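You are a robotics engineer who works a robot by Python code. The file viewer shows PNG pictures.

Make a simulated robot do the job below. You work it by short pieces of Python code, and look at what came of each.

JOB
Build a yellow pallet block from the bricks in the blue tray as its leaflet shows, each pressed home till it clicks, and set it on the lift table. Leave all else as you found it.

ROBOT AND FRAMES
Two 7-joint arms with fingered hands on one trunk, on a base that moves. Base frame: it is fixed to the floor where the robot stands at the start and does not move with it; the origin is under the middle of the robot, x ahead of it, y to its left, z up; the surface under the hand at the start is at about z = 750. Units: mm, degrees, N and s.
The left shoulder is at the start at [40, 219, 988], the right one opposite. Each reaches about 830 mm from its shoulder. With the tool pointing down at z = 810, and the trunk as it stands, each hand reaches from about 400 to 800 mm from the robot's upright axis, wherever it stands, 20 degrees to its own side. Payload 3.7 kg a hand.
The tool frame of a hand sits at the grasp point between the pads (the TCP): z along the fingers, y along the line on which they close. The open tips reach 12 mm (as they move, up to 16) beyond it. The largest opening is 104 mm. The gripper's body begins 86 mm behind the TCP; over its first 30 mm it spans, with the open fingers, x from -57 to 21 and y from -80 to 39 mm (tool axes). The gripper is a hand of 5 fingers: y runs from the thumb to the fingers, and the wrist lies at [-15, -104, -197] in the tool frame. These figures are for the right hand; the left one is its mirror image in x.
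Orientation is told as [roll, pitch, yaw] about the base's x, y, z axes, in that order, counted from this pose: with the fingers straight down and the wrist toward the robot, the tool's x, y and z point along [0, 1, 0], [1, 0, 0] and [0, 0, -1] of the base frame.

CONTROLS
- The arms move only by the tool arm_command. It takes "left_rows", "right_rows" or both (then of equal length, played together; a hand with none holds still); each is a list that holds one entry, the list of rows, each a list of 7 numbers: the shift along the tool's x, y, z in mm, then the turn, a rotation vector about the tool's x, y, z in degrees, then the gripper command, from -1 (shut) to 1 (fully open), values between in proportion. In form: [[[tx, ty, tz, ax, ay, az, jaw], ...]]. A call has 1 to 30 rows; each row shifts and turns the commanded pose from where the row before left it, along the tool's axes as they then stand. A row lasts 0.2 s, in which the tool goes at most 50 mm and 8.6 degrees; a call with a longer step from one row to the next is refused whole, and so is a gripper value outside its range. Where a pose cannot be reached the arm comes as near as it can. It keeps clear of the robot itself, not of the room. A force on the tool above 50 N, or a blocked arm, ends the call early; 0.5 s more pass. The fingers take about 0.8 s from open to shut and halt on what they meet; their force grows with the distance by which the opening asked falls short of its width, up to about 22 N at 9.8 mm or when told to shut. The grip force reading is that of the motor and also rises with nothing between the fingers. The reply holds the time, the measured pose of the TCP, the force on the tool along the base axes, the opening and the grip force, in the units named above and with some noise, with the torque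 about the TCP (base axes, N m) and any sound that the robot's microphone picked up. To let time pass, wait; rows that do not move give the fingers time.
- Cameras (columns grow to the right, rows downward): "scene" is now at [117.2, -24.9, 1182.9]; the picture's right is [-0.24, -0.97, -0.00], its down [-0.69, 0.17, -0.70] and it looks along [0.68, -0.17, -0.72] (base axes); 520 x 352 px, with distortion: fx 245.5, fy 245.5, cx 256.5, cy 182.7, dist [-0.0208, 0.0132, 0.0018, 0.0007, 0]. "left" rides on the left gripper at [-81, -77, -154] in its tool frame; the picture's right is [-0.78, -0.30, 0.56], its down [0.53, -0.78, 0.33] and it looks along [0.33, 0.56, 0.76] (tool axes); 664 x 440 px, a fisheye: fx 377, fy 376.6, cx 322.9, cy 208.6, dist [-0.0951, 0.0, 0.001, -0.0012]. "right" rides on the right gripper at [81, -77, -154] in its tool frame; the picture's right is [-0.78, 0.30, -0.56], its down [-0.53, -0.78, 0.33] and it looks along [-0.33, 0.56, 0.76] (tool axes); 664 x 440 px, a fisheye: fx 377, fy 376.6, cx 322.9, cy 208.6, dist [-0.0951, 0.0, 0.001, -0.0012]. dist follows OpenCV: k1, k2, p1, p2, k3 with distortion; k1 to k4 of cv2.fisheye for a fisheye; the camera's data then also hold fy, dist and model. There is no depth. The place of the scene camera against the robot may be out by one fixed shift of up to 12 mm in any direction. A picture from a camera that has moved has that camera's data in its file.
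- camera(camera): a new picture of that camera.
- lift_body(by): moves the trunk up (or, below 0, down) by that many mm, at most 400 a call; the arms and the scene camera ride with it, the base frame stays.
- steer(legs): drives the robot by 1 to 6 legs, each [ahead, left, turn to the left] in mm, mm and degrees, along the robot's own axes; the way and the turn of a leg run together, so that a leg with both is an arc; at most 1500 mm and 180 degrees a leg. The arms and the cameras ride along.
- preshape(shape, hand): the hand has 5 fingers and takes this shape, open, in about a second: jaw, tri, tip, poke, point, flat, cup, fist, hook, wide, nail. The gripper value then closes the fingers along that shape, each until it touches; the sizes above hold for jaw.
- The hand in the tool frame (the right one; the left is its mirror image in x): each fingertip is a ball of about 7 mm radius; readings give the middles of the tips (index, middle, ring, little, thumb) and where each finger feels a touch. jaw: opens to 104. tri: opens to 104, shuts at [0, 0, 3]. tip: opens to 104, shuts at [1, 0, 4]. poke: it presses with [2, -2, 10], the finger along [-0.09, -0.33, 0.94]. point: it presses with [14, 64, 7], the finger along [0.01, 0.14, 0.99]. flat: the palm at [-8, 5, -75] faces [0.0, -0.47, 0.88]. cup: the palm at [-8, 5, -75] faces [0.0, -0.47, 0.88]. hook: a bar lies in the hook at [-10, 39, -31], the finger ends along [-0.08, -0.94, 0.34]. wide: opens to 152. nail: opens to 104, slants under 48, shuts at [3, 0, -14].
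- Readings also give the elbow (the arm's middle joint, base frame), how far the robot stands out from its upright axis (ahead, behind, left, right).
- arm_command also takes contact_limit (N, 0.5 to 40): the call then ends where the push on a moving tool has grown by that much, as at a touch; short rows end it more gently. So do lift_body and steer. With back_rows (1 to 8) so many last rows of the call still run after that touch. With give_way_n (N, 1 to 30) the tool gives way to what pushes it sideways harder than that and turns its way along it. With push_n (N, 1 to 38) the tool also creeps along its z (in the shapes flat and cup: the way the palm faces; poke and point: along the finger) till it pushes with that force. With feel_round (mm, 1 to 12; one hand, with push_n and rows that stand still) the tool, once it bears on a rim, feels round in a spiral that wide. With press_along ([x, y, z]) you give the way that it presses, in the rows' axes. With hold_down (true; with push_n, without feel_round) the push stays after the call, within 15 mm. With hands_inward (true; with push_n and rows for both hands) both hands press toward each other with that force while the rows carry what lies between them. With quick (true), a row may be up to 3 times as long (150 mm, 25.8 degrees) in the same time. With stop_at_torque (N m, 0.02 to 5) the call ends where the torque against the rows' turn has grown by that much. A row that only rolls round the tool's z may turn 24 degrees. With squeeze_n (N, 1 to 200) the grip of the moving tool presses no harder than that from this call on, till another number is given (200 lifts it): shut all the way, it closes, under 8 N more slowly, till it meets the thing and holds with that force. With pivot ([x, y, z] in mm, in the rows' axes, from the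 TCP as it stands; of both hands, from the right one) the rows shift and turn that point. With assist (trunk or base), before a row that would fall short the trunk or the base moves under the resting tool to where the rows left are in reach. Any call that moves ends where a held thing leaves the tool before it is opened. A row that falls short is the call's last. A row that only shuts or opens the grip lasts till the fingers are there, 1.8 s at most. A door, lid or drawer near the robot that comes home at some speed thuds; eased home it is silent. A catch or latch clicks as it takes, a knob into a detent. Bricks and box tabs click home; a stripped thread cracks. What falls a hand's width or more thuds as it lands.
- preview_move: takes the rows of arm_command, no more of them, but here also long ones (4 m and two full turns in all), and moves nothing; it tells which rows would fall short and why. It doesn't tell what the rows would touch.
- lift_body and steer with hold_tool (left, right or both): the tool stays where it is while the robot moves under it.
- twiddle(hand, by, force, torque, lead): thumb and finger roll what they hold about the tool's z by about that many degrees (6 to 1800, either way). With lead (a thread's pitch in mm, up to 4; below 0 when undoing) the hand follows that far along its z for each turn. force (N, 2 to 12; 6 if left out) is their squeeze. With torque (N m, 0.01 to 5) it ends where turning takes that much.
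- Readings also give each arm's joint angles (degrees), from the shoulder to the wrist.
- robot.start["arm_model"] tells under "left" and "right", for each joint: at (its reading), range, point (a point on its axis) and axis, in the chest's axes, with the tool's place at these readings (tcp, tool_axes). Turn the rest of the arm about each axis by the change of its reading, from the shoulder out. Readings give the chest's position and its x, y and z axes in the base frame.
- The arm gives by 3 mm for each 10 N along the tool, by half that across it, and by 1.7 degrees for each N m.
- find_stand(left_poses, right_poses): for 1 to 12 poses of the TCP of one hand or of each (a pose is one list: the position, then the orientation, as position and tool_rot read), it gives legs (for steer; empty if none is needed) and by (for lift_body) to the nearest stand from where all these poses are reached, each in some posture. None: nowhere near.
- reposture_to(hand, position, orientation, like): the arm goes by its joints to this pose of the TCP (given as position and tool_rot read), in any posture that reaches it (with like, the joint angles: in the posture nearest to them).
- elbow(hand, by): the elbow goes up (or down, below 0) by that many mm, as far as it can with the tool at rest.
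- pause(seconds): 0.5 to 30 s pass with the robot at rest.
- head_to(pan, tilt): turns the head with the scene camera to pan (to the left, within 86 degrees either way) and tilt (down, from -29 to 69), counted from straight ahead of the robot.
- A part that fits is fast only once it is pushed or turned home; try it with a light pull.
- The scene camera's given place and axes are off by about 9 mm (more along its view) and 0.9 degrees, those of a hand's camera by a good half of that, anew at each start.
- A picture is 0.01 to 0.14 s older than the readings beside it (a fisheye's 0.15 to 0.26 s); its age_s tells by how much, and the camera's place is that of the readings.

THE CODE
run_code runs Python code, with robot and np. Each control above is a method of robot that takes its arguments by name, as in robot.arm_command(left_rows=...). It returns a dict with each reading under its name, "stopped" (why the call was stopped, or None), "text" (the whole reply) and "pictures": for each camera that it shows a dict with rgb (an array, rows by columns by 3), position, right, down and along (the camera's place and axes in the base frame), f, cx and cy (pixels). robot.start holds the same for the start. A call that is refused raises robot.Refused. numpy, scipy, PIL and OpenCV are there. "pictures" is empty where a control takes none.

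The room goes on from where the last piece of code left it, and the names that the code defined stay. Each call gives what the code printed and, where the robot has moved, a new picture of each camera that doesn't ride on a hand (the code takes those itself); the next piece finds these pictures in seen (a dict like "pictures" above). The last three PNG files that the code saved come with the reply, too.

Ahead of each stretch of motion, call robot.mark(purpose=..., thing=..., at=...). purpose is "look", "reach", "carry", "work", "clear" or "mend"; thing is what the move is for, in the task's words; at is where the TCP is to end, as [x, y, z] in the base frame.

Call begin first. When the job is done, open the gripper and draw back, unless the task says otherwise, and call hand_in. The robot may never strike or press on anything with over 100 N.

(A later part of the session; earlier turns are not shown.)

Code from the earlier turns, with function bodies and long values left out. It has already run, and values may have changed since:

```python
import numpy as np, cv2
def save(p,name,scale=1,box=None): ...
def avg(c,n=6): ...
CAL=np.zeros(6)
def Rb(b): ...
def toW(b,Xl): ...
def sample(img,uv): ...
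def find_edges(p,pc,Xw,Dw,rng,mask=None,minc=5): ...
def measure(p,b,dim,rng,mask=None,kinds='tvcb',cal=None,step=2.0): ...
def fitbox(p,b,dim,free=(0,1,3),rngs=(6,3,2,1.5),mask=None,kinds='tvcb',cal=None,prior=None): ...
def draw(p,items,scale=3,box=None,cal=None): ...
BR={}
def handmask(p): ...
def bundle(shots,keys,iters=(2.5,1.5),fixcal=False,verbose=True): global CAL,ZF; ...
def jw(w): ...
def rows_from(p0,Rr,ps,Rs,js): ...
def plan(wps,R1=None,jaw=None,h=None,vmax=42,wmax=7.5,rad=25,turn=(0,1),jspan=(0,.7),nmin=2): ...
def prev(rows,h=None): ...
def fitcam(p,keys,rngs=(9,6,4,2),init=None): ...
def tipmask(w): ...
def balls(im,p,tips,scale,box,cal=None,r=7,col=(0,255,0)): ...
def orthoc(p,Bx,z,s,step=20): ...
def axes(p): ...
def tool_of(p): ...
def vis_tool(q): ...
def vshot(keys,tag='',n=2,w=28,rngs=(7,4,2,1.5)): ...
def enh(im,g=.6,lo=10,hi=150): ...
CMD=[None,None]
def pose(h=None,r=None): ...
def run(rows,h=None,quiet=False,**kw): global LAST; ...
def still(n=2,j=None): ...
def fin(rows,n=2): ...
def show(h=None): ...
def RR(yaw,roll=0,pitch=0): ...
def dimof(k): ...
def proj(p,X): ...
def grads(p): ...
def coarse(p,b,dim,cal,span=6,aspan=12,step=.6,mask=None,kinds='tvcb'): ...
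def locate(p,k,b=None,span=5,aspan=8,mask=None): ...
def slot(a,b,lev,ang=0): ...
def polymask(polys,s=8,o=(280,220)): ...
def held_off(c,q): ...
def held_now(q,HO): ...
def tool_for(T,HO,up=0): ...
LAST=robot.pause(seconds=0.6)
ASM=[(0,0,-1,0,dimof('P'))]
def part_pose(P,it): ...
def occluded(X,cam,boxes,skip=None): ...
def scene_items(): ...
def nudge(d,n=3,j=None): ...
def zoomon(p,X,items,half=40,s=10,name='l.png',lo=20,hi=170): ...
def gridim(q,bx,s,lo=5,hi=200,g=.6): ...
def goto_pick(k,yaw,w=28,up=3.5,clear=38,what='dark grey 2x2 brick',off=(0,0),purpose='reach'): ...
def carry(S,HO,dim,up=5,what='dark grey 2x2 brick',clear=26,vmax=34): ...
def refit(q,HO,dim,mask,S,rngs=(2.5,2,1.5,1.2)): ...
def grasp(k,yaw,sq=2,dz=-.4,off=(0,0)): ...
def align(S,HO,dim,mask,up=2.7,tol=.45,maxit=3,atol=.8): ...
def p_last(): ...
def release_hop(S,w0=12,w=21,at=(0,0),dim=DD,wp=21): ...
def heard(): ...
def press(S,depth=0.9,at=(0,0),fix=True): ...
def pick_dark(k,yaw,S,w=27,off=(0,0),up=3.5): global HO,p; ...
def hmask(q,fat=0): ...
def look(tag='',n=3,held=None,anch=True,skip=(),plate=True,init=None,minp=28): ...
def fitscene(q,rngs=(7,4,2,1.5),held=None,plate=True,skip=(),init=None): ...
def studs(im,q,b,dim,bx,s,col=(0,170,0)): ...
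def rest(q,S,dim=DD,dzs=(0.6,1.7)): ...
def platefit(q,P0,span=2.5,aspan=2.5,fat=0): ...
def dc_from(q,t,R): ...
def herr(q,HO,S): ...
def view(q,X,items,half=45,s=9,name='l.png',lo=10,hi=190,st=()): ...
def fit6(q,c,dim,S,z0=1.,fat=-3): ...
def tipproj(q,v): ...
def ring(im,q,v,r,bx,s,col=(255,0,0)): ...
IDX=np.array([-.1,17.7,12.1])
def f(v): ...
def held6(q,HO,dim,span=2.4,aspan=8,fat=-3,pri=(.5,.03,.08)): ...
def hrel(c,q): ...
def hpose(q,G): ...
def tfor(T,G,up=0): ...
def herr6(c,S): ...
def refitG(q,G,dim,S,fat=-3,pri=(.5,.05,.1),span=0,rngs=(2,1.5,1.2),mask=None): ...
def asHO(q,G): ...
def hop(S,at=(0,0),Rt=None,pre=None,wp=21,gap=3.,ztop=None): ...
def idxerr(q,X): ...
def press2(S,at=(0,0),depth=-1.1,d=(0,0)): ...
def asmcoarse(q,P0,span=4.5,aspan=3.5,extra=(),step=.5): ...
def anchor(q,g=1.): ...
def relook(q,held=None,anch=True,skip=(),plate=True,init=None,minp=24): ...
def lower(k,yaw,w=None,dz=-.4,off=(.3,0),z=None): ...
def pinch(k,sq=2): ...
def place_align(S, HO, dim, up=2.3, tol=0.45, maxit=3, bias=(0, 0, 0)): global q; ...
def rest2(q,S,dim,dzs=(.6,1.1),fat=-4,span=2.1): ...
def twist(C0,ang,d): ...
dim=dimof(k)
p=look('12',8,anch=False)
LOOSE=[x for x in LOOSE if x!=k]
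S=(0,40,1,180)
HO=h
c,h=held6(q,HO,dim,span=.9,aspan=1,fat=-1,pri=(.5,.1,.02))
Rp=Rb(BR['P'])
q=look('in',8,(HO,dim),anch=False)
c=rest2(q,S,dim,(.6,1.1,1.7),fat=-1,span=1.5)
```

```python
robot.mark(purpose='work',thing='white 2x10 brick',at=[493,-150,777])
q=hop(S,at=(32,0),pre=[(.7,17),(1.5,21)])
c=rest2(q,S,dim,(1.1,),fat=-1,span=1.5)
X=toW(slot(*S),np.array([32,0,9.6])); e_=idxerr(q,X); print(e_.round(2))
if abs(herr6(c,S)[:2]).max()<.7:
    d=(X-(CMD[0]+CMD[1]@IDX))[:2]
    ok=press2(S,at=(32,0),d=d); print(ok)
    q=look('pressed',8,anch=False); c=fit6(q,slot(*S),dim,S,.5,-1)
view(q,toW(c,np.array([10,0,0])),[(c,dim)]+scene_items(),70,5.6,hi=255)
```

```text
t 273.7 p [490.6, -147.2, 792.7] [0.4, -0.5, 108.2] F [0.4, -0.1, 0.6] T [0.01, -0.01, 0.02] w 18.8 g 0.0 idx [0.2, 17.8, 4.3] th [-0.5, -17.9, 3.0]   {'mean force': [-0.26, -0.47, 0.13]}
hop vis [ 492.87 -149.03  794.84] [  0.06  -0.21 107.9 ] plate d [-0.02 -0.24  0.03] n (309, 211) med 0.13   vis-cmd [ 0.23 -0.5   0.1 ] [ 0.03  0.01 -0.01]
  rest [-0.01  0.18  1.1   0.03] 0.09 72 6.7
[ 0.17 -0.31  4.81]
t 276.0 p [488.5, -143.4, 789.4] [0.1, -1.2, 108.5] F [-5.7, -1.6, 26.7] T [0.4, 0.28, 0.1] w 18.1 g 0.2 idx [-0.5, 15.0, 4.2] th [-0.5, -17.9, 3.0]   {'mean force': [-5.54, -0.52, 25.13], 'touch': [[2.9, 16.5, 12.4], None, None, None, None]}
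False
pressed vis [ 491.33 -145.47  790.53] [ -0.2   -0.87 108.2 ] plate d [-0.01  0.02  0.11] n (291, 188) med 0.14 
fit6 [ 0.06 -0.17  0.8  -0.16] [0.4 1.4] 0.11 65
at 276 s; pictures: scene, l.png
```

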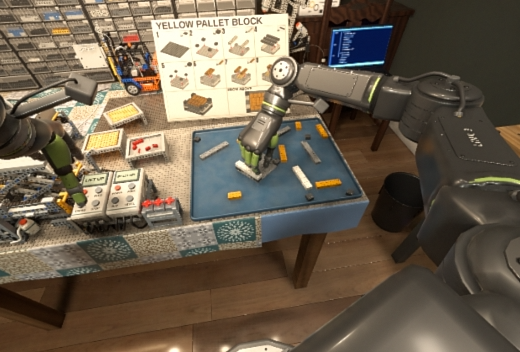

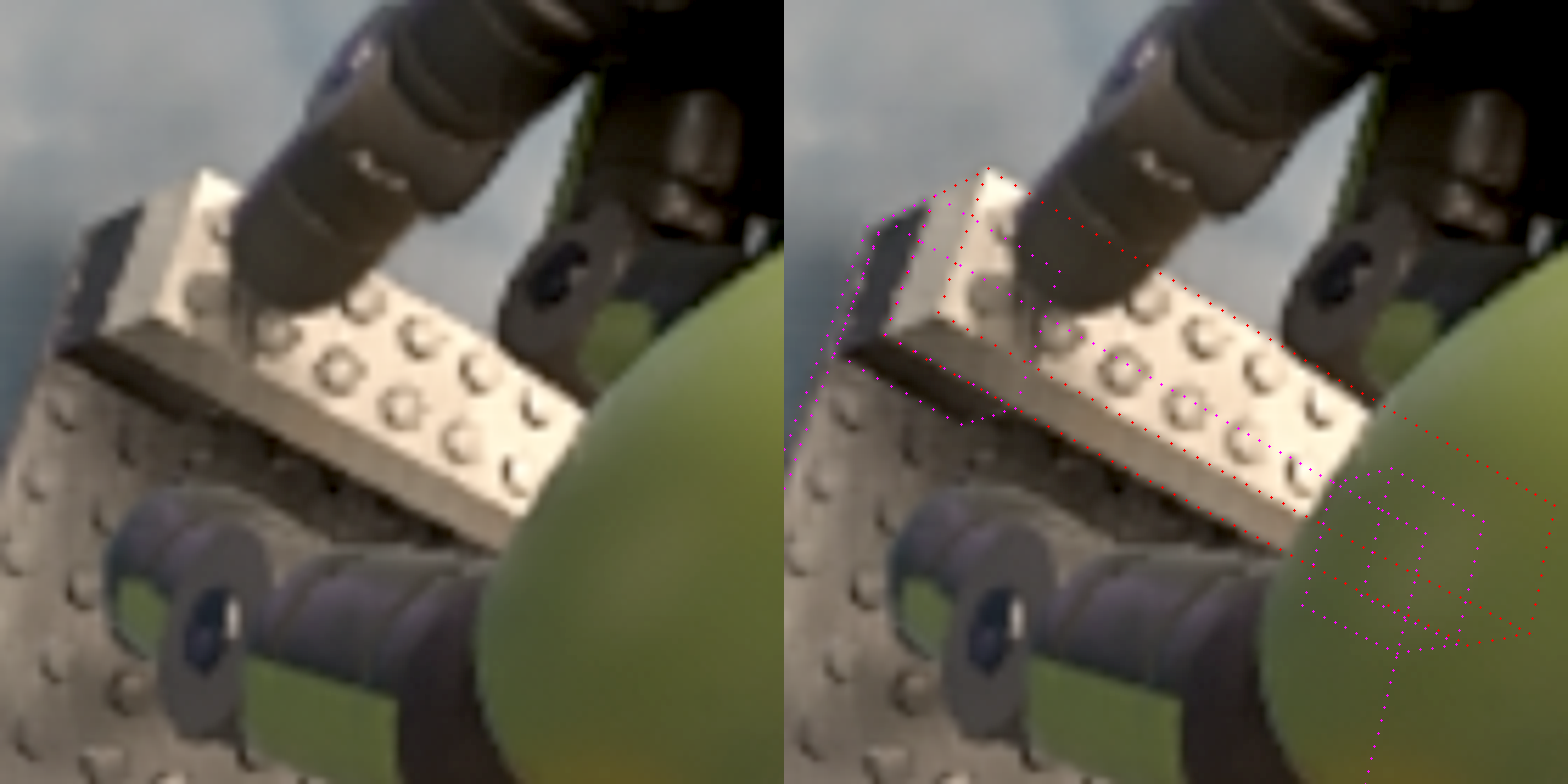

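```python
def idx_to(S,at,gap=2.5,Rt=None,lift=None):
    T=slot(*S); Rt=CMD[1] if Rt is None else Rt
    X=toW(T,np.array([at[0],at[1],9.6+1.7+1.1+gap])); tp=X-Rt@IDX; c0=CMD[0].copy(); zt=tp[2]+(lift or 4)
    run(fin(plan([[c0[0],c0[1],zt],[tp[0],tp[1],zt],tp],Rt,vmax=16,rad=3.5),4),quiet=True); return look('over',8)
robot.mark(purpose='work',thing='white 2x10 brick',at=[550,-131,780])
q=idx_to(S,(-28,0))
X=toW(slot(*S),np.array([-28,0,9.6])); print(idxerr(q,X).round(2)); c=fit6(q,slot(*S),dim,S,.8,-1)
d=(X-(CMD[0]+CMD[1]@IDX))[:2]
ok=press2(S,at=(-28,0),d=d,depth=0.5); print(ok)
q=look('pressed',8,anch=False); c=fit6(q,slot(*S),dim,S,.2,-1)
view(q,toW(c,np.array([0,0,0])),[(c,dim)]+scene_items(),90,4.4,hi=255)
```

```text
over vis [ 549.4  -129.98  793.36] [  0.03   0.16 108.01] plate d [ 0.12  0.01 -0.1 ] n (265, 256) med 0.13   vis-cmd [-0.02 -0.29 -1.98] [-0.33 -0.15  0.11]
[-0.32 -0.26  3.21]
fit6 [-0.19 -0.05  1.    0.07] [-0.7  1.1] 0.1 132
t 280.6 p [547.7, -126.0, 788.9] [-0.1, -0.8, 108.3] F [-1.1, -1.5, 18.5] T [0.29, 0.15, 0.04] w 20.2 g 0.1 idx [0.6, 14.6, 4.2] th [-0.2, -18.3, 3.0]  ['heard: click'] {'mean force': [-1.09, -0.98, 17.5], 'touch': [[2.3, 16.8, 13.0], None, None, None, None]}
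True
pressed vis [ 549.87 -127.8   789.21] [ -0.21  -0.56 108.01] plate d [ 0.07 -0.01  0.01] n (226, 251) med 0.12 
fit6 [-0.45 -0.25  0.65  0.45] [-0.3 -0.8] 0.1 126
at 281 s; pictures: scene, l.png
```

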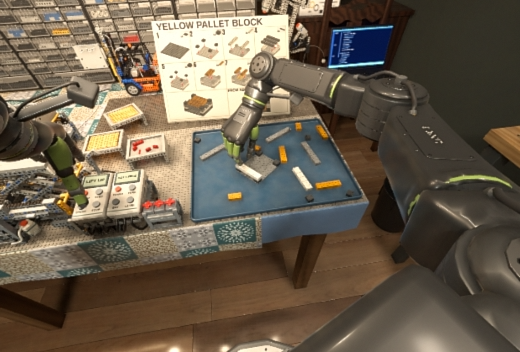

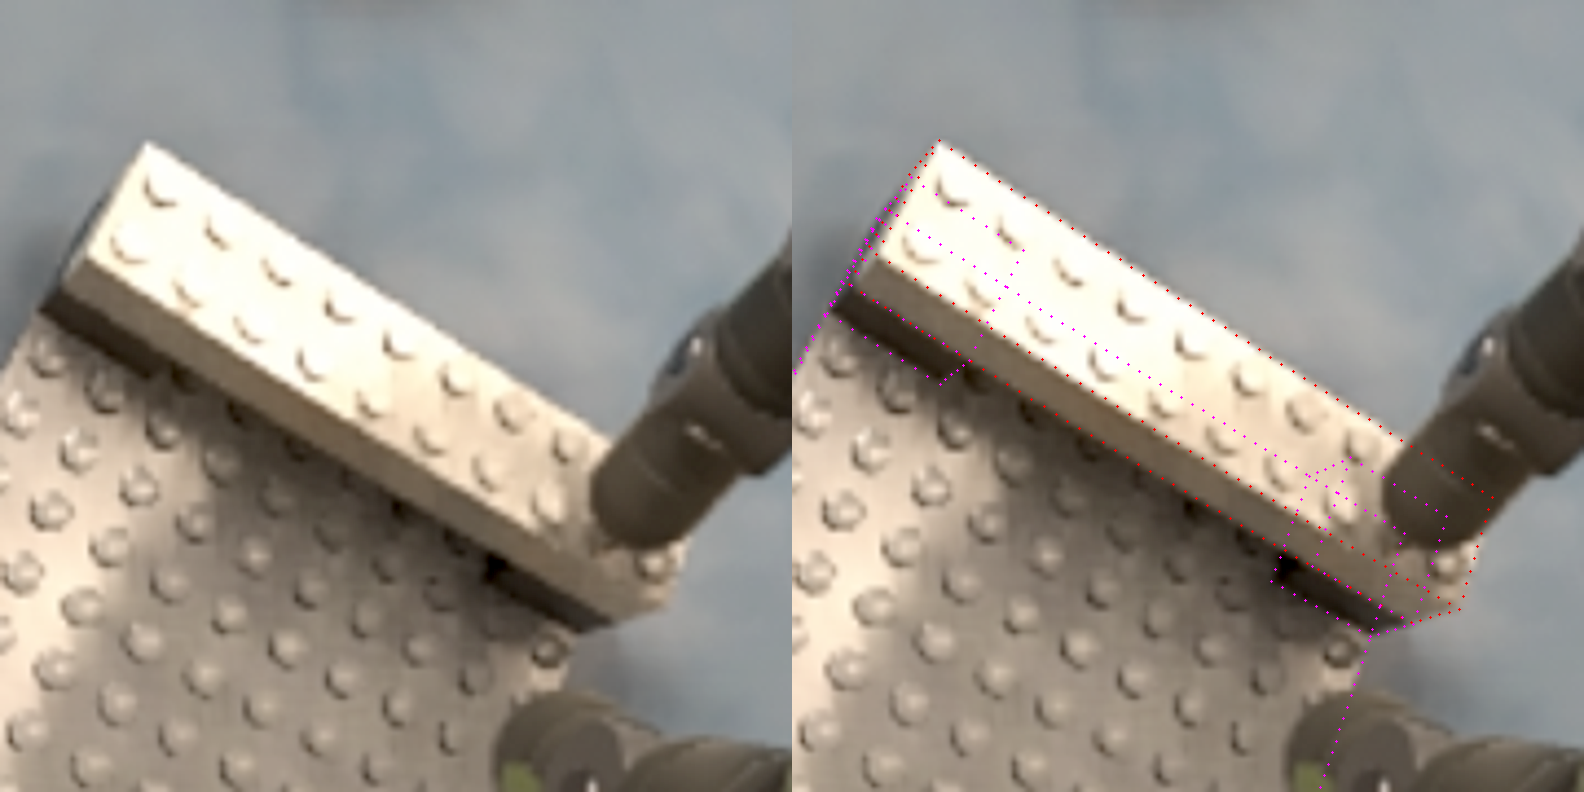

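```python
W1S=S
c0=CMD[0].copy()
run([nudge([0,0,8],0)[0],nudge([0,0,12],0)[0]]+still(2),quiet=True)
q=look('up',12)
def fitz(q,S,dim,fat=-1):
    T=slot(*S); c,e,n=fitbox(q,np.r_[T,0,0],dim,free=(2,4,5),cal=CAL+q['dc'],rngs=(2,1.5,1.2),mask=hmask(q,fat),prior=np.array([.05,.05,.01])); print('  fitz z %.2f'%(c[2]-T[2]),'tilt',c[4:].round(2),'e %.2f'%e,n); return c
c=fitz(q,S,dim); c=fit6(q,slot(*S),dim,S,.2,-1)
view(q,toW(c,np.array([0,0,0])),[(slot(*S),dim)]+scene_items(),80,5,hi=255)
```

```text
up vis [ 549.16 -129.65  799.  ] [  0.08   0.17 107.99] plate d [ 0.07 -0.13 -0.  ] n (275, 231) med 0.14   vis-cmd [-0.46 -0.    0.5 ] [-0.1   0.02  0.  ]
  fitz z 0.23 tilt [-0.32 -0.04] e 0.10 134
fit6 [-0.32 -0.15  0.56  0.24] [-0.5 -0.4] 0.09 133
at 282 s; pictures: scene, l.png
```

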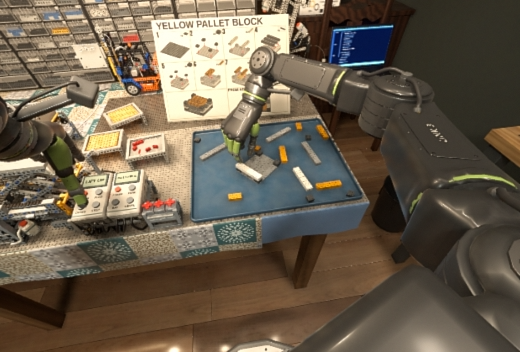

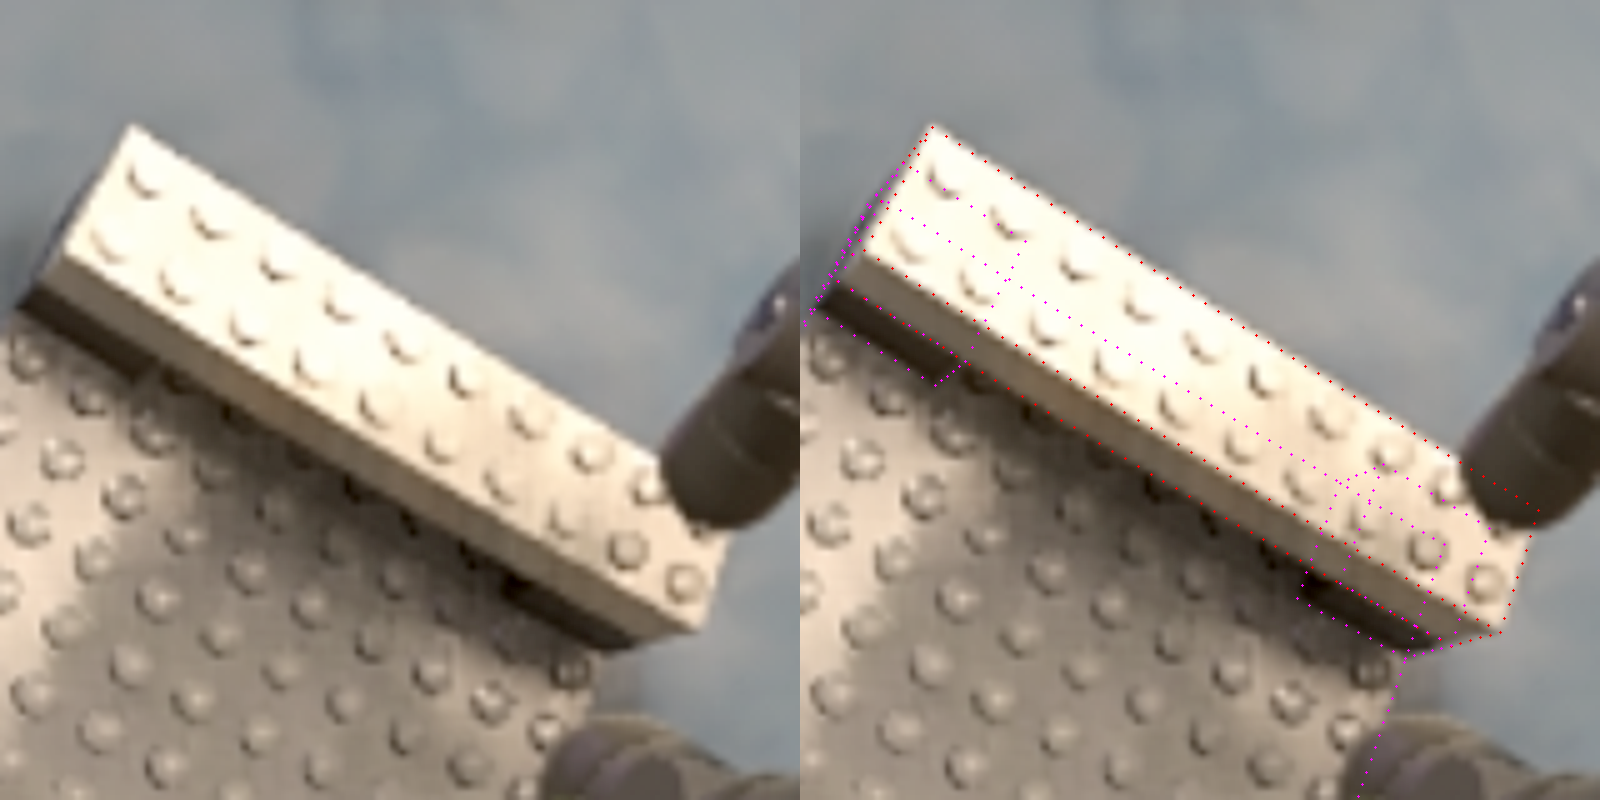

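```python
ASM.append((0,40,1,0,dimof('W1')))
def grip_w(k,wg,flip=0):
    global p,HO
    dim=dimof(k); run(still(4,jw(wg)),squeeze_n=200)
    if k in LOOSE: LOOSE.remove(k)
    p=look('g',8,anch=False); b=BR[k].copy(); b[3]+=flip
    c_,s=coarse(p,b,dim,CAL+p['dc'],2.7,3,.3,hmask(p,-2))
    c,e,n=fitbox(p,c_,dim,cal=CAL+p['dc'],rngs=(2,1.5,1.2),mask=hmask(p,-2)); HO=held_off(c,p); print('grip',HO[0].round(2),round(HO[1],1),round(e,2),n)
    view(p,c,[(c,dim)],90,4.4,hi=255,name='r.png'); return c
k='W2'; dim=dimof(k)
p=goto_pick(k,80,w=26,off=(0,.7),what='white 2x10 brick')
lower(k,BR[k][3]+89.3,dz=-.7,off=(.3,0))
print(LAST['right_mean force'])
c=grip_w(k,10.5)
```

```text
t 284.4 p [427.2, -230.2, 771.6] [0.3, -0.1, 80.5] F [0.2, -0.5, -0.2] T [-0.05, 0.02, 0.03] w 25.9 g 0.0 idx [-0.6, 19.9, 3.9] th [1.2, -21.2, 2.7]   {'mean force': [0.08, -0.09, -0.06]}
at W2 vis [ 430.98 -232.24  772.53] [ 0.07  0.12 80.12] plate d [2.85 5.23 5.63] n (276, 15) med 0.14 (plate kept)  vis-cmd [-0.11  1.09  1.33] [-0.11  0.09  0.12]
W2 at [ 430.75 -233.3   755.6    -9.99] moved [-0.04 -0.03 -0.25] score 9.0 err 0.10 n 99
[-0.42, 0.33, 0.31]
t 286.8 p [428.1, -230.2, 767.6] [0.4, -0.1, 79.6] F [-0.7, -0.8, 1.2] T [0.03, -0.02, 0.0] w 13.4 g 9.1 idx [0.9, 11.6, 3.6] th [1.0, -13.3, 1.4]   {'mean force': [0.03, 0.22, 0.42], 'touch': [[0.6, 8.3, 4.3], None, None, None, [-0.2, -8.4, 2.0]]}
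g vis [ 431.08 -232.68  767.13] [ 0.13 -0.   79.33] plate d [-0.24 -0.26 -0.51] n (272, 29) med 0.16 
grip [-0.19  0.41 11.53] -88.1 0.13 74
at 287 s; pictures: scene, r.png
```

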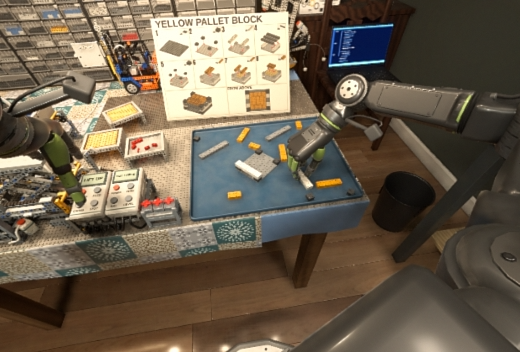

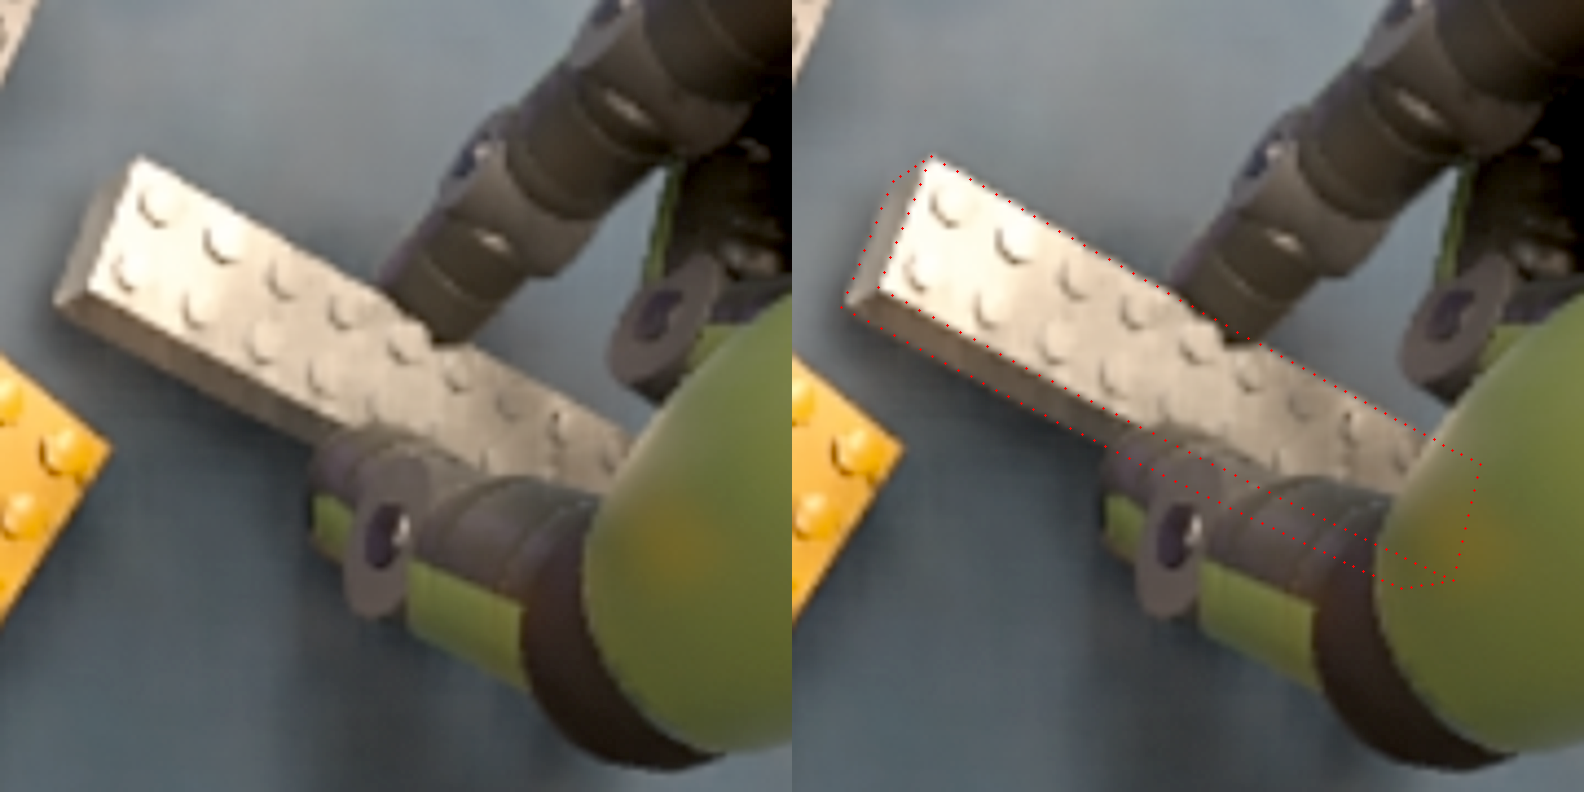

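```python
S=(0,-40,1,0)
def carry_align(S,dim,what,clear=20,up=5,pri=(.5,.1,.02)):
    global q,HO
    q=carry(S,HO,dim,up=up,what=what,clear=clear)
    if LAST['stopped']: return None
    c,h=held6(q,HO,dim,span=2.1,aspan=3,fat=-1,pri=pri); print(herr6(c,S).round(2))
    if np.abs(h[0]-HO[0]).max()>2 or abs(h[1]-HO[1])>3 or abs(c[5])>2.5:
        print('ODD'); view(q,c,[(c,dim)]+scene_items(),100,4,hi=255); return None
    HO=h
    e=place_align(S,HO,dim,up=2.7,tol=.6,maxit=2)
    c,h=held6(q,HO,dim,span=.6,aspan=1,fat=-1,pri=pri); print(herr6(c,S).round(2)); HO=((HO[0]+h[0])/2,(HO[1]+h[1])/2)
    view(q,c,[(c,dim)]+scene_items(),100,4,hi=255); return c
c=carry_align(S,dim,'white 2x10 brick')
```

```text
t 289.4 p [540.7, -196.3, 782.8] [0.3, -0.1, 106.2] F [0.5, 0.8, 0.0] T [0.01, 0.02, -0.02] w 14.5 g 7.6 idx [1.0, 13.5, 4.4] th [0.8, -13.1, 1.9]   {'mean force': [-0.07, -0.23, -0.18], 'touch': [[0.6, 8.0, 3.9], None, None, None, [1.5, -7.4, 2.6]]}
hover vis [ 543.38 -198.87  783.85] [  0.08   0.01 105.87] plate d [-0.02  0.32  0.64] n (369, 222) med 0.12   vis-cmd [ 0.79 -0.36 -1.08] [-0.03  0.08 -0.25]
held [ 0.18  0.12 11.5 ] -89.1 tilt [-1.6  0.1] e 0.16 n 75
[-0.29 -1.17  3.95 -1.87 -1.59  0.14]
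al vis [ 544.48 -197.47  782.28] [ -0.22  -0.41 107.88] plate d [-0.   -0.01  0.03] n (368, 218) med 0.12   vis-cmd [ 1.21  0.2  -0.32] [ 0.45 -0.08  0.13]
   err [ 1.24 -0.1   2.38  0.1 ] [-0.11, 0.09, -0.38] 
al vis [ 543.32 -198.32  782.76] [ -0.18  -0.37 107.85] plate d [ 0.05 -0.12 -0.03] n (374, 205) med 0.13   vis-cmd [ 0.05 -0.56  0.16] [0.04 0.   0.  ]
   err [-0.13 -0.41  2.86  0.1 ] [-0.05, -0.15, -0.04] 
held [ 0.21  0.34 12.08] -88.8 tilt [-1.3  0.5] e 0.13 n 72
[-0.16 -0.19  2.28  0.36 -1.29  0.5 ]
at 292 s; pictures: scene, l.png
```

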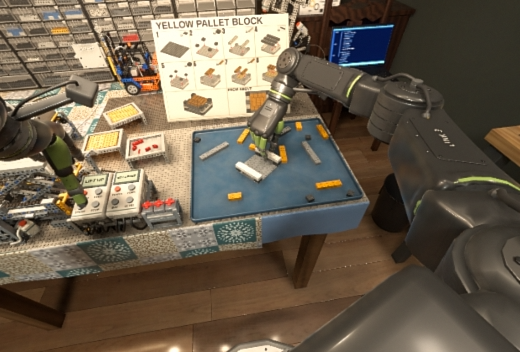

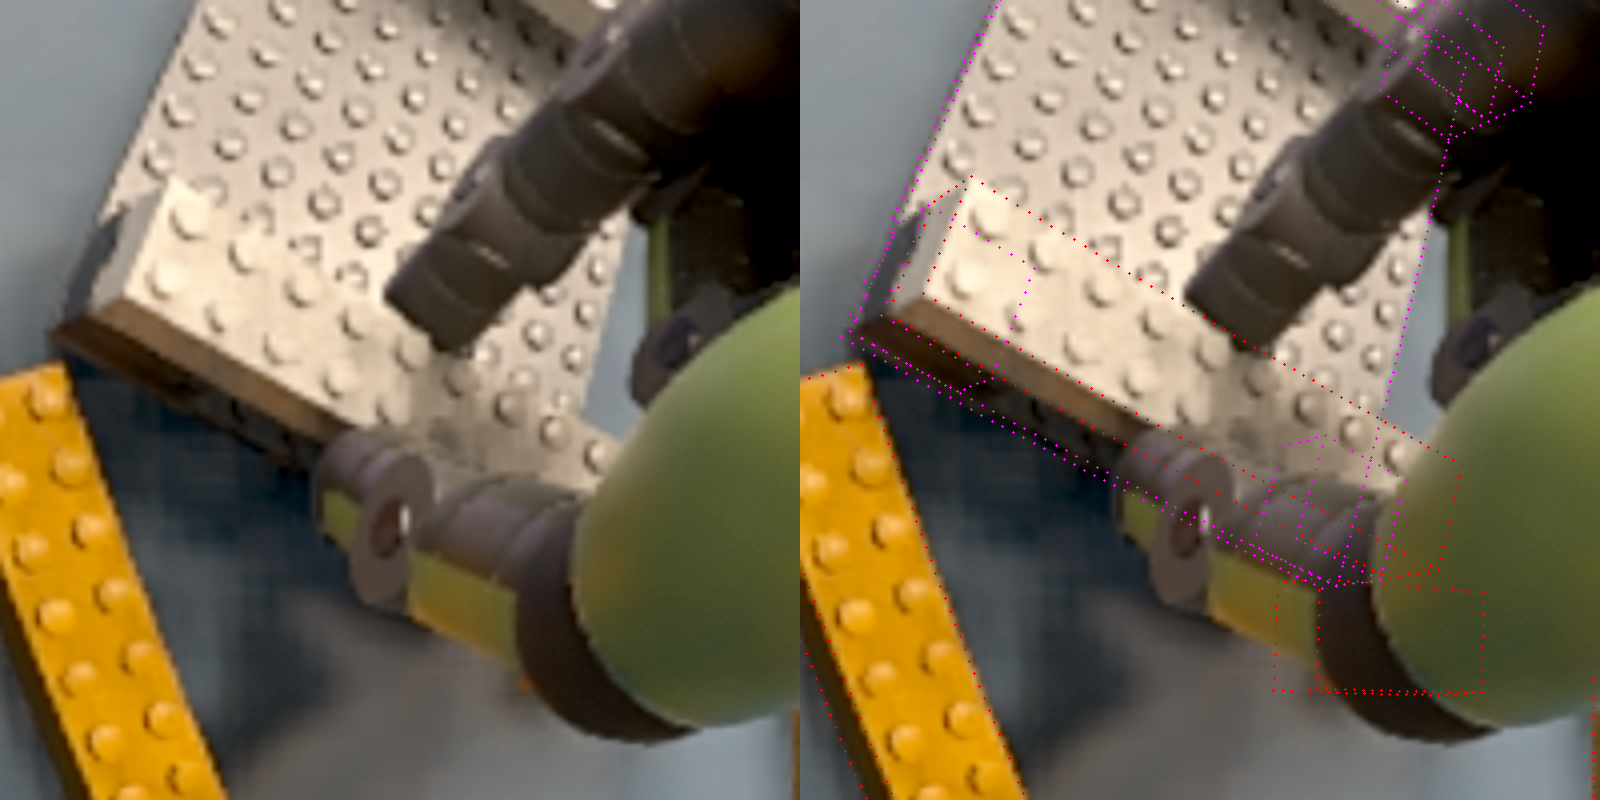

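```python
def push_in(S,dim,d=4.4):
    global q
    run([nudge([0,0,-d*f],0)[0] for f in (.33,.34,.33)]+still(3))
    q=look('in',8,(HO,dim),anch=False); print(herr(q,HO,S).round(2))
    c=rest2(q,S,dim,(.6,1.1),fat=-1,span=1.5); return c
c=push_in(S,dim)
view(q,c,[(c,dim)]+scene_items(),100,4,hi=255)
```

```text
t 293.5 p [540.7, -195.0, 779.1] [-0.1, -0.7, 108.2] F [-1.6, -0.7, 5.6] T [-0.02, 0.01, 0.03] w 14.4 g 8.1 idx [0.6, 12.7, 3.1] th [0.5, -12.4, 2.2]   {'mean force': [-1.21, -0.77, 4.17], 'touch': [[1.0, 8.2, 3.0], None, None, None, [0.9, -8.1, 2.9]]}
in vis [ 543.2  -198.    780.65] [ -0.23  -0.38 107.89] plate d [0.   0.08 0.08] n (368, 206) med 0.13 
[-0.23 -0.04  0.47  0.19]
  rest [-0.64  0.42  0.6  -2.  ] 0.13 67 6.2
  rest [-0.79  0.16  1.1  -2.03] 0.1 67 6.1
at 293 s; pictures: scene, l.png
```

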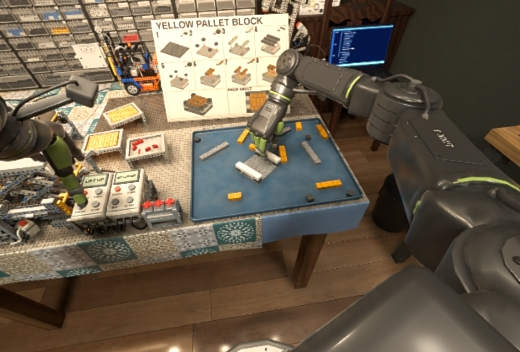

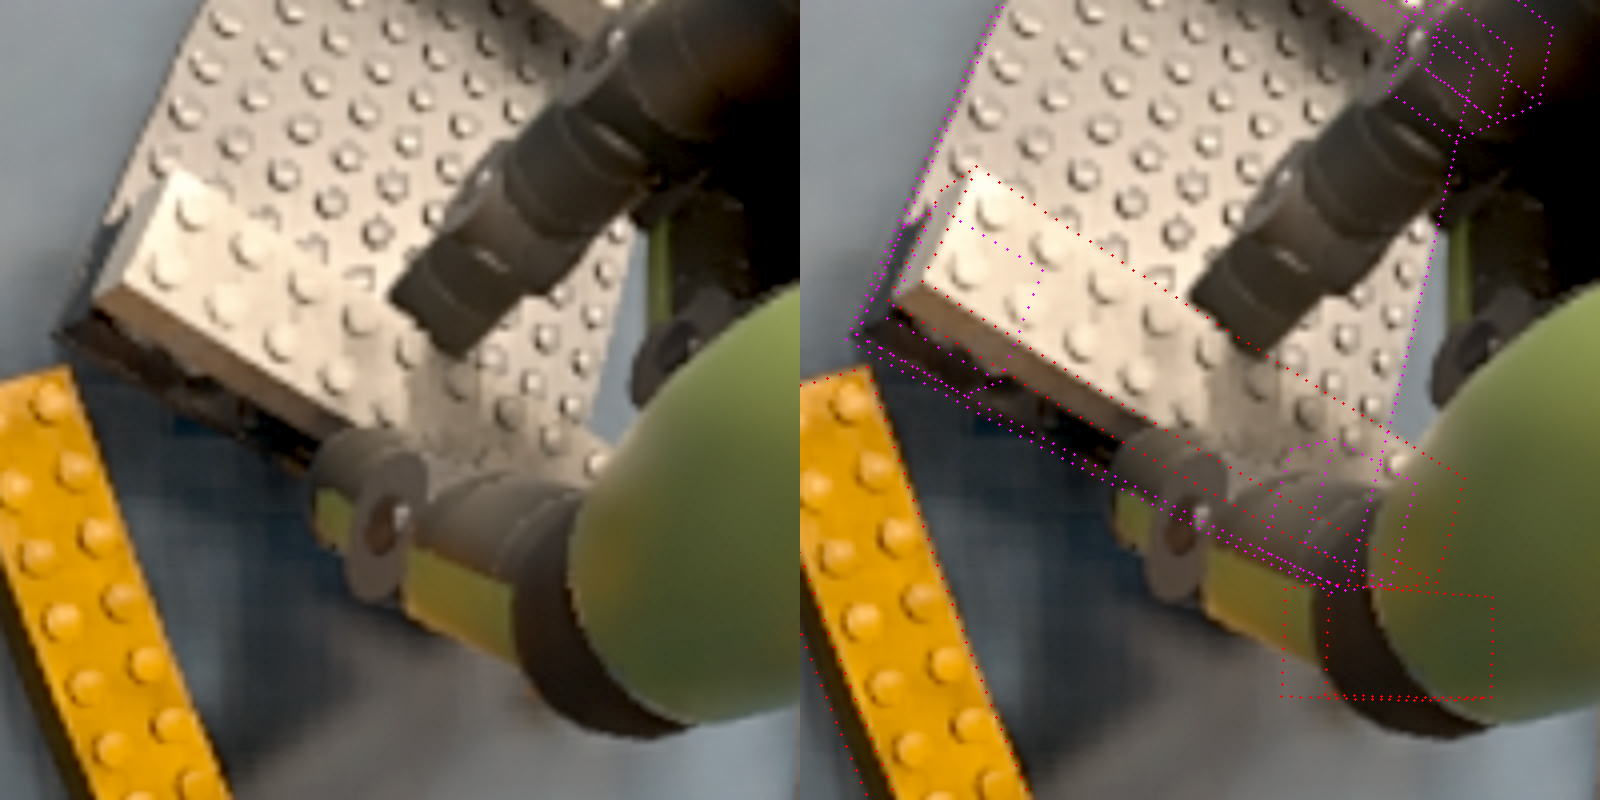

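```python
q=look('chk',16,(HO,dim),anch=False)
c=fit6(q,c,dim,S,1.1,-1); c2=fitz(q,S,dim)
X=toW(slot(*S),np.array([-28,0,-5]))
view(q,X,[(c,dim)]+scene_items(),40,10,hi=255,lo=0)
s2=avg('scene',8); save(s2,'r.png',10,(225,140,305,195))
```

```text
chk vis [ 543.2  -198.    780.66] [ -0.23  -0.38 107.89] plate d [ 0.    0.   -0.01] n (367, 206) med 0.12 
fit6 [-0.58 -0.01  1.21 -2.53] [-0.3 -0.8] 0.09 66
  fitz z 0.52 tilt [ 4.75 -2.04] e 0.31 31
at 293 s; pictures: l.png, r.png
```

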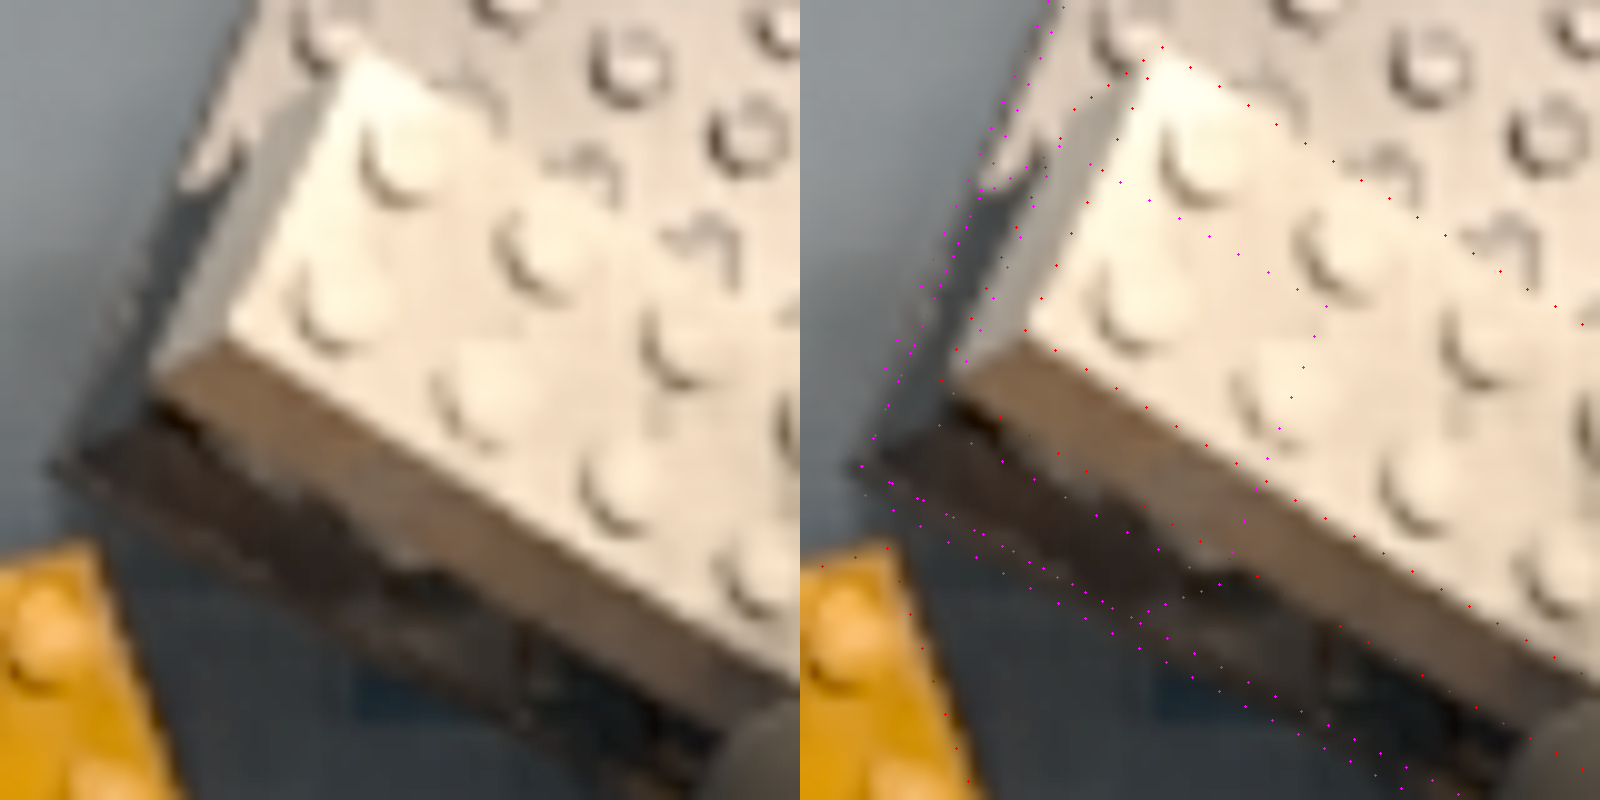

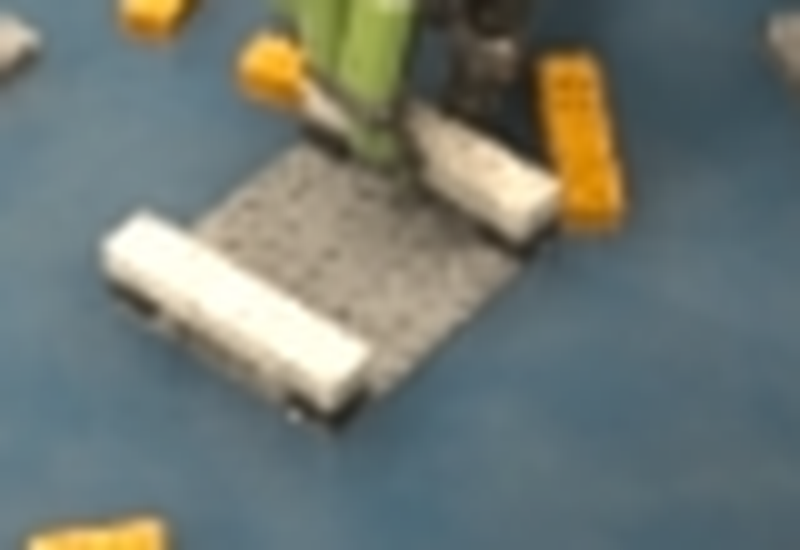

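```python
robot.mark(purpose='mend',thing='white 2x10 brick',at=[543,-198,782])
run([nudge([0,0,3.2],0)[0]]+still(3))
q=look('al',10,(HO,dim))
HO=(HO[0],HO[1]-1.2)
c,h=held6(q,HO,dim,span=.9,aspan=3,fat=-1,pri=(.5,.1,.02)); print(herr6(c,S).round(2))
```

```text
t 294.4 p [541.6, -194.2, 780.3] [0.0, -0.7, 108.2] F [0.1, -0.1, -1.3] T [-0.01, 0.01, 0.01] w 15.0 g 9.8 idx [0.6, 13.2, 4.1] th [0.8, -12.8, 1.4]   {'mean force': [-0.32, 0.27, 0.61], 'touch': [[1.3, 8.8, 2.6], None, None, None, [0.5, -7.0, 2.0]]}
al vis [ 543.35 -197.51  781.03] [ -0.2   -0.4  107.89] plate d [-0.09  0.13 -0.11] n (372, 214) med 0.13   vis-cmd [ 0.05  0.58 -0.47] [ 0.04 -0.01  0.04]
held [ 0.47  0.61 11.17] -89.7 tilt [-0.8  0.4] e 0.16 n 69
[-0.09  0.61  1.45 -0.46 -0.78  0.43]
at 294 s; pictures: scene
```

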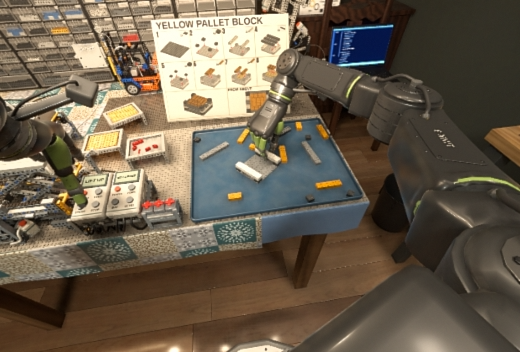

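```python
Rp=Rb(BR['P'])
run([nudge(Rp@[0,-.45,0],0)[0]]+still(1)+still(3,jw(15)),quiet=True)
q=look('ease',10,(HO,dim),anch=False); c=rest2(q,S,dim,(1.1,),fat=-1,span=1.5); print(LAST['right_mean force'])
view(q,toW(c,np.array([-15,0,0])),[(c,dim)]+scene_items(),60,6.5,hi=255)
```

```text
ease vis [ 543.4  -198.08  781.64] [ -0.2   -0.43 107.87] plate d [ 0.15 -0.53 -0.45] n (366, 209) med 0.11 
  rest [-0.39  0.83  1.1  -0.33] 0.22 64 5.9
[0.23, -0.16, 0.01]
at 296 s; pictures: scene, l.png
```

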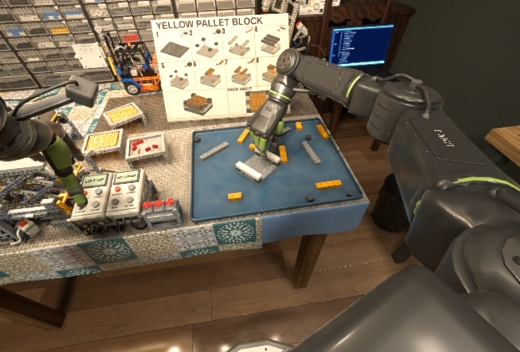

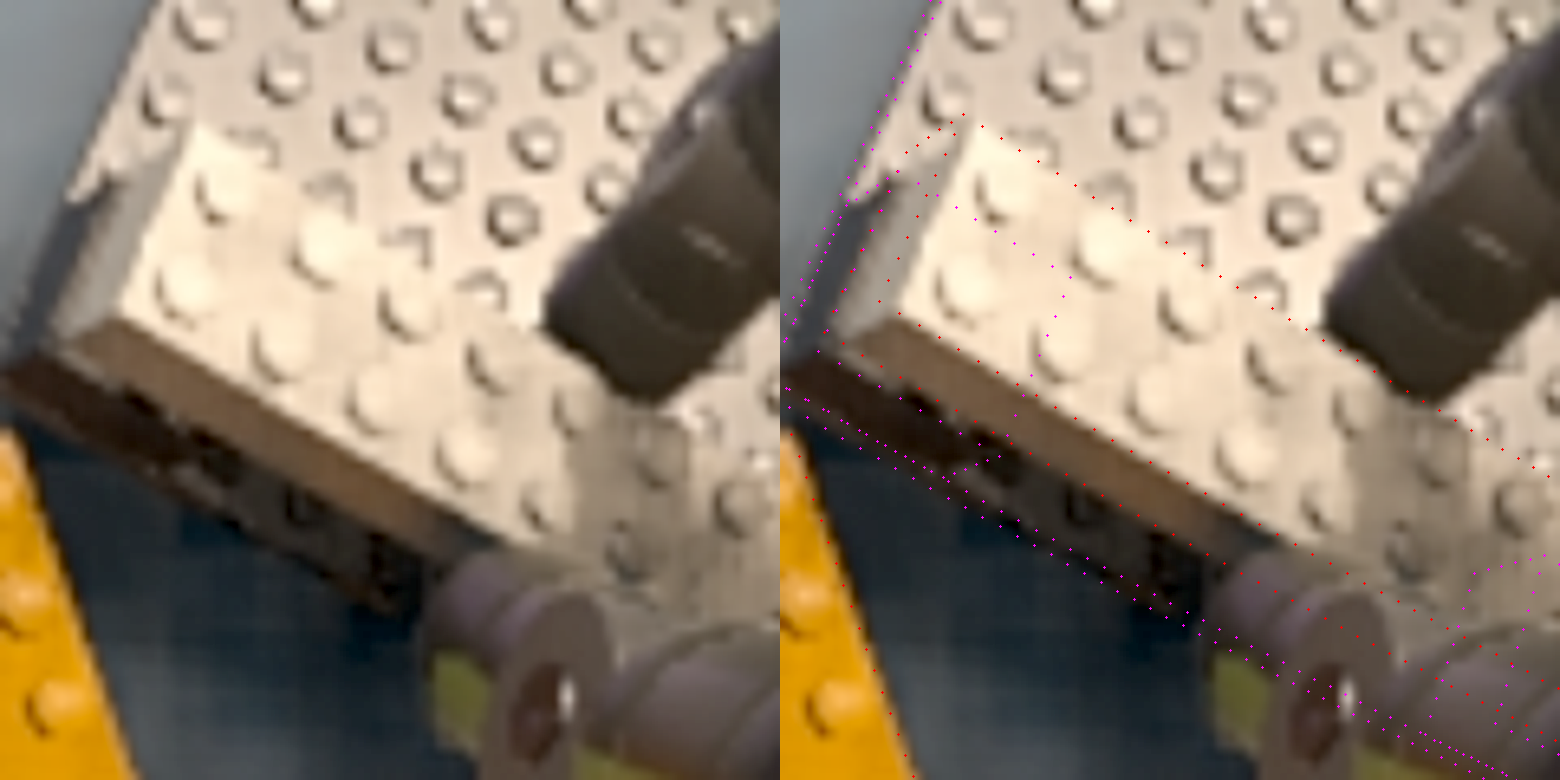

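```python
def multifit(q,S,dim,zs=(1.1,1.8),fat=-1,kinds='tvc'):
    T=slot(*S); mk=hmask(q,fat); out=[]
    for dz in zs:
        best=None
        for da in (-1,0,1):
            for db in (-1,0,1):
                b0=T+np.r_[Rb(BR['P'])@[da,db,dz],0]
                c,e,n=fitbox(q,b0,dim,cal=CAL+q['dc'],rngs=(2,1.3,1.0),mask=mk,kinds=kinds); sc=n/(e+.12)
                if best is None or sc>best[0]: best=(sc,c,e,n)
        print('  multi',herr6(best[1],S).round(2),round(best[2],2),best[3]); out.append(best[1])
    return out
print(LAST['right_gripper_force'],LAST.get('right_touch'))
q=look('chk',16,(HO,dim),anch=False)
cs=multifit(q,S,dim); c=cs[1]
view(q,toW(c,np.array([-25,0,-3])),[(c,dim)]+scene_items(),40,10,hi=255,st=[(c,dim)])
```

```text
0.1 [[0.5, 8.6, 4.4], None, None, None, [-0.4, -6.9, 3.0]]
chk vis [ 543.4  -198.07  781.63] [ -0.19  -0.43 107.88] plate d [-0.    0.    0.01] n (364, 210) med 0.11 
  multi [ 0.84  0.85  1.1  -0.33] 0.15 50
  multi [ 0.63  0.46  1.8  -0.45] 0.19 48
at 296 s; pictures: l.png
```

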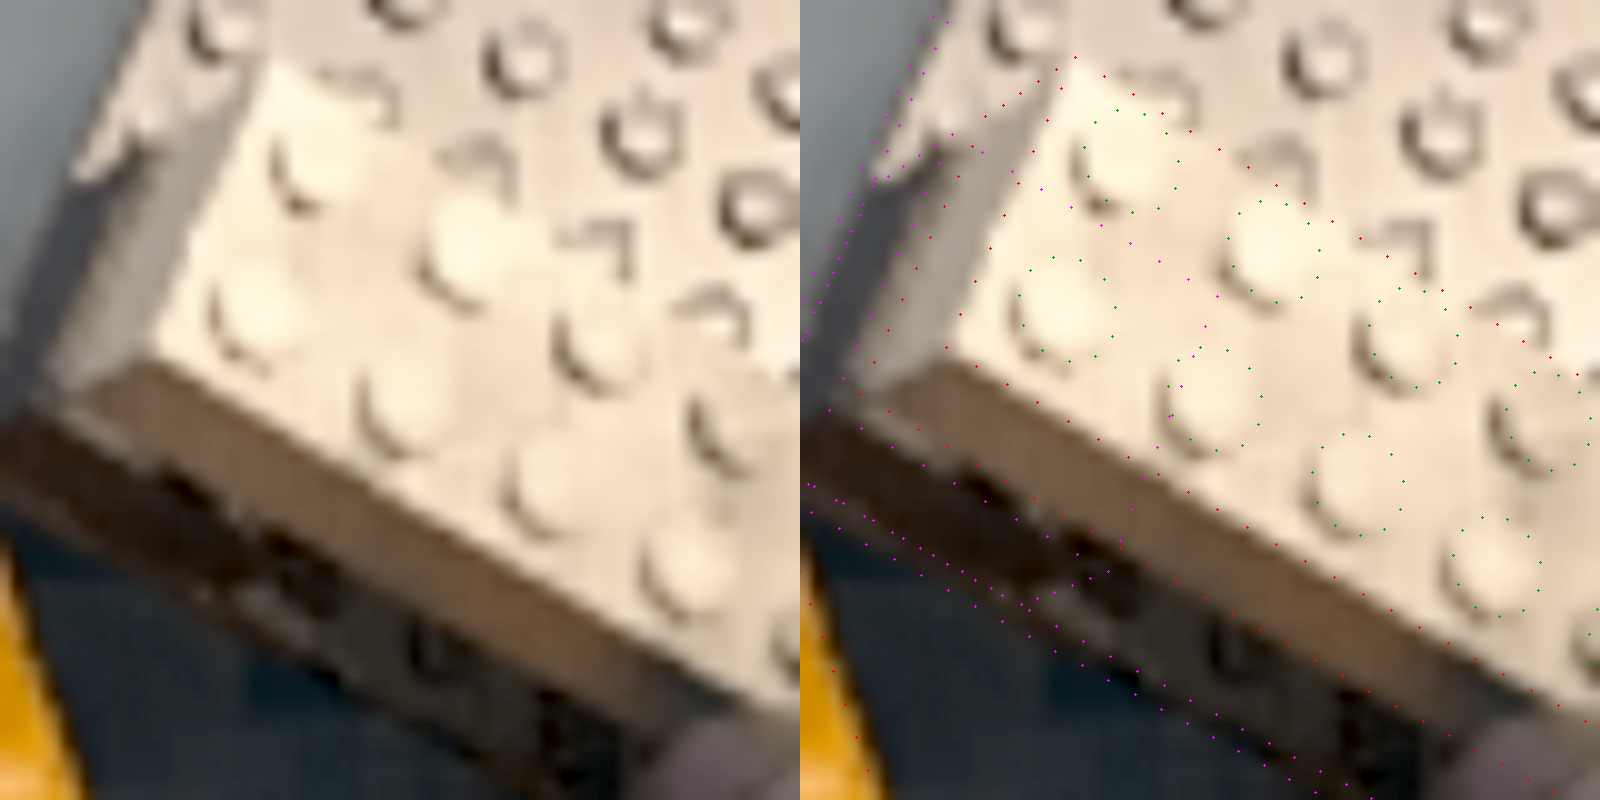

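```python
run([nudge(Rp@[-.4,-.45,-1.2],0)[0]]+still(4),quiet=True)
q=look('chk',12,(HO,dim),anch=False); print(LAST['right_mean force'])
cs=multifit(q,S,dim); c=cs[0]
view(q,toW(c,np.array([-25,0,-3])),[(c,dim)]+scene_items(),40,10,hi=255,st=[(c,dim)])
```

```text
chk vis [ 542.08 -198.66  780.38] [ -0.2   -0.4  107.89] plate d [-0.58 -0.22 -0.27] n (364, 193) med 0.11 
[0.69, 0.35, 0.56]
  multi [ 0.06  0.56  1.1  -0.12] 0.15 44
  multi [-0.13  0.2   1.8  -0.18] 0.17 45
at 297 s; pictures: scene, l.png
```

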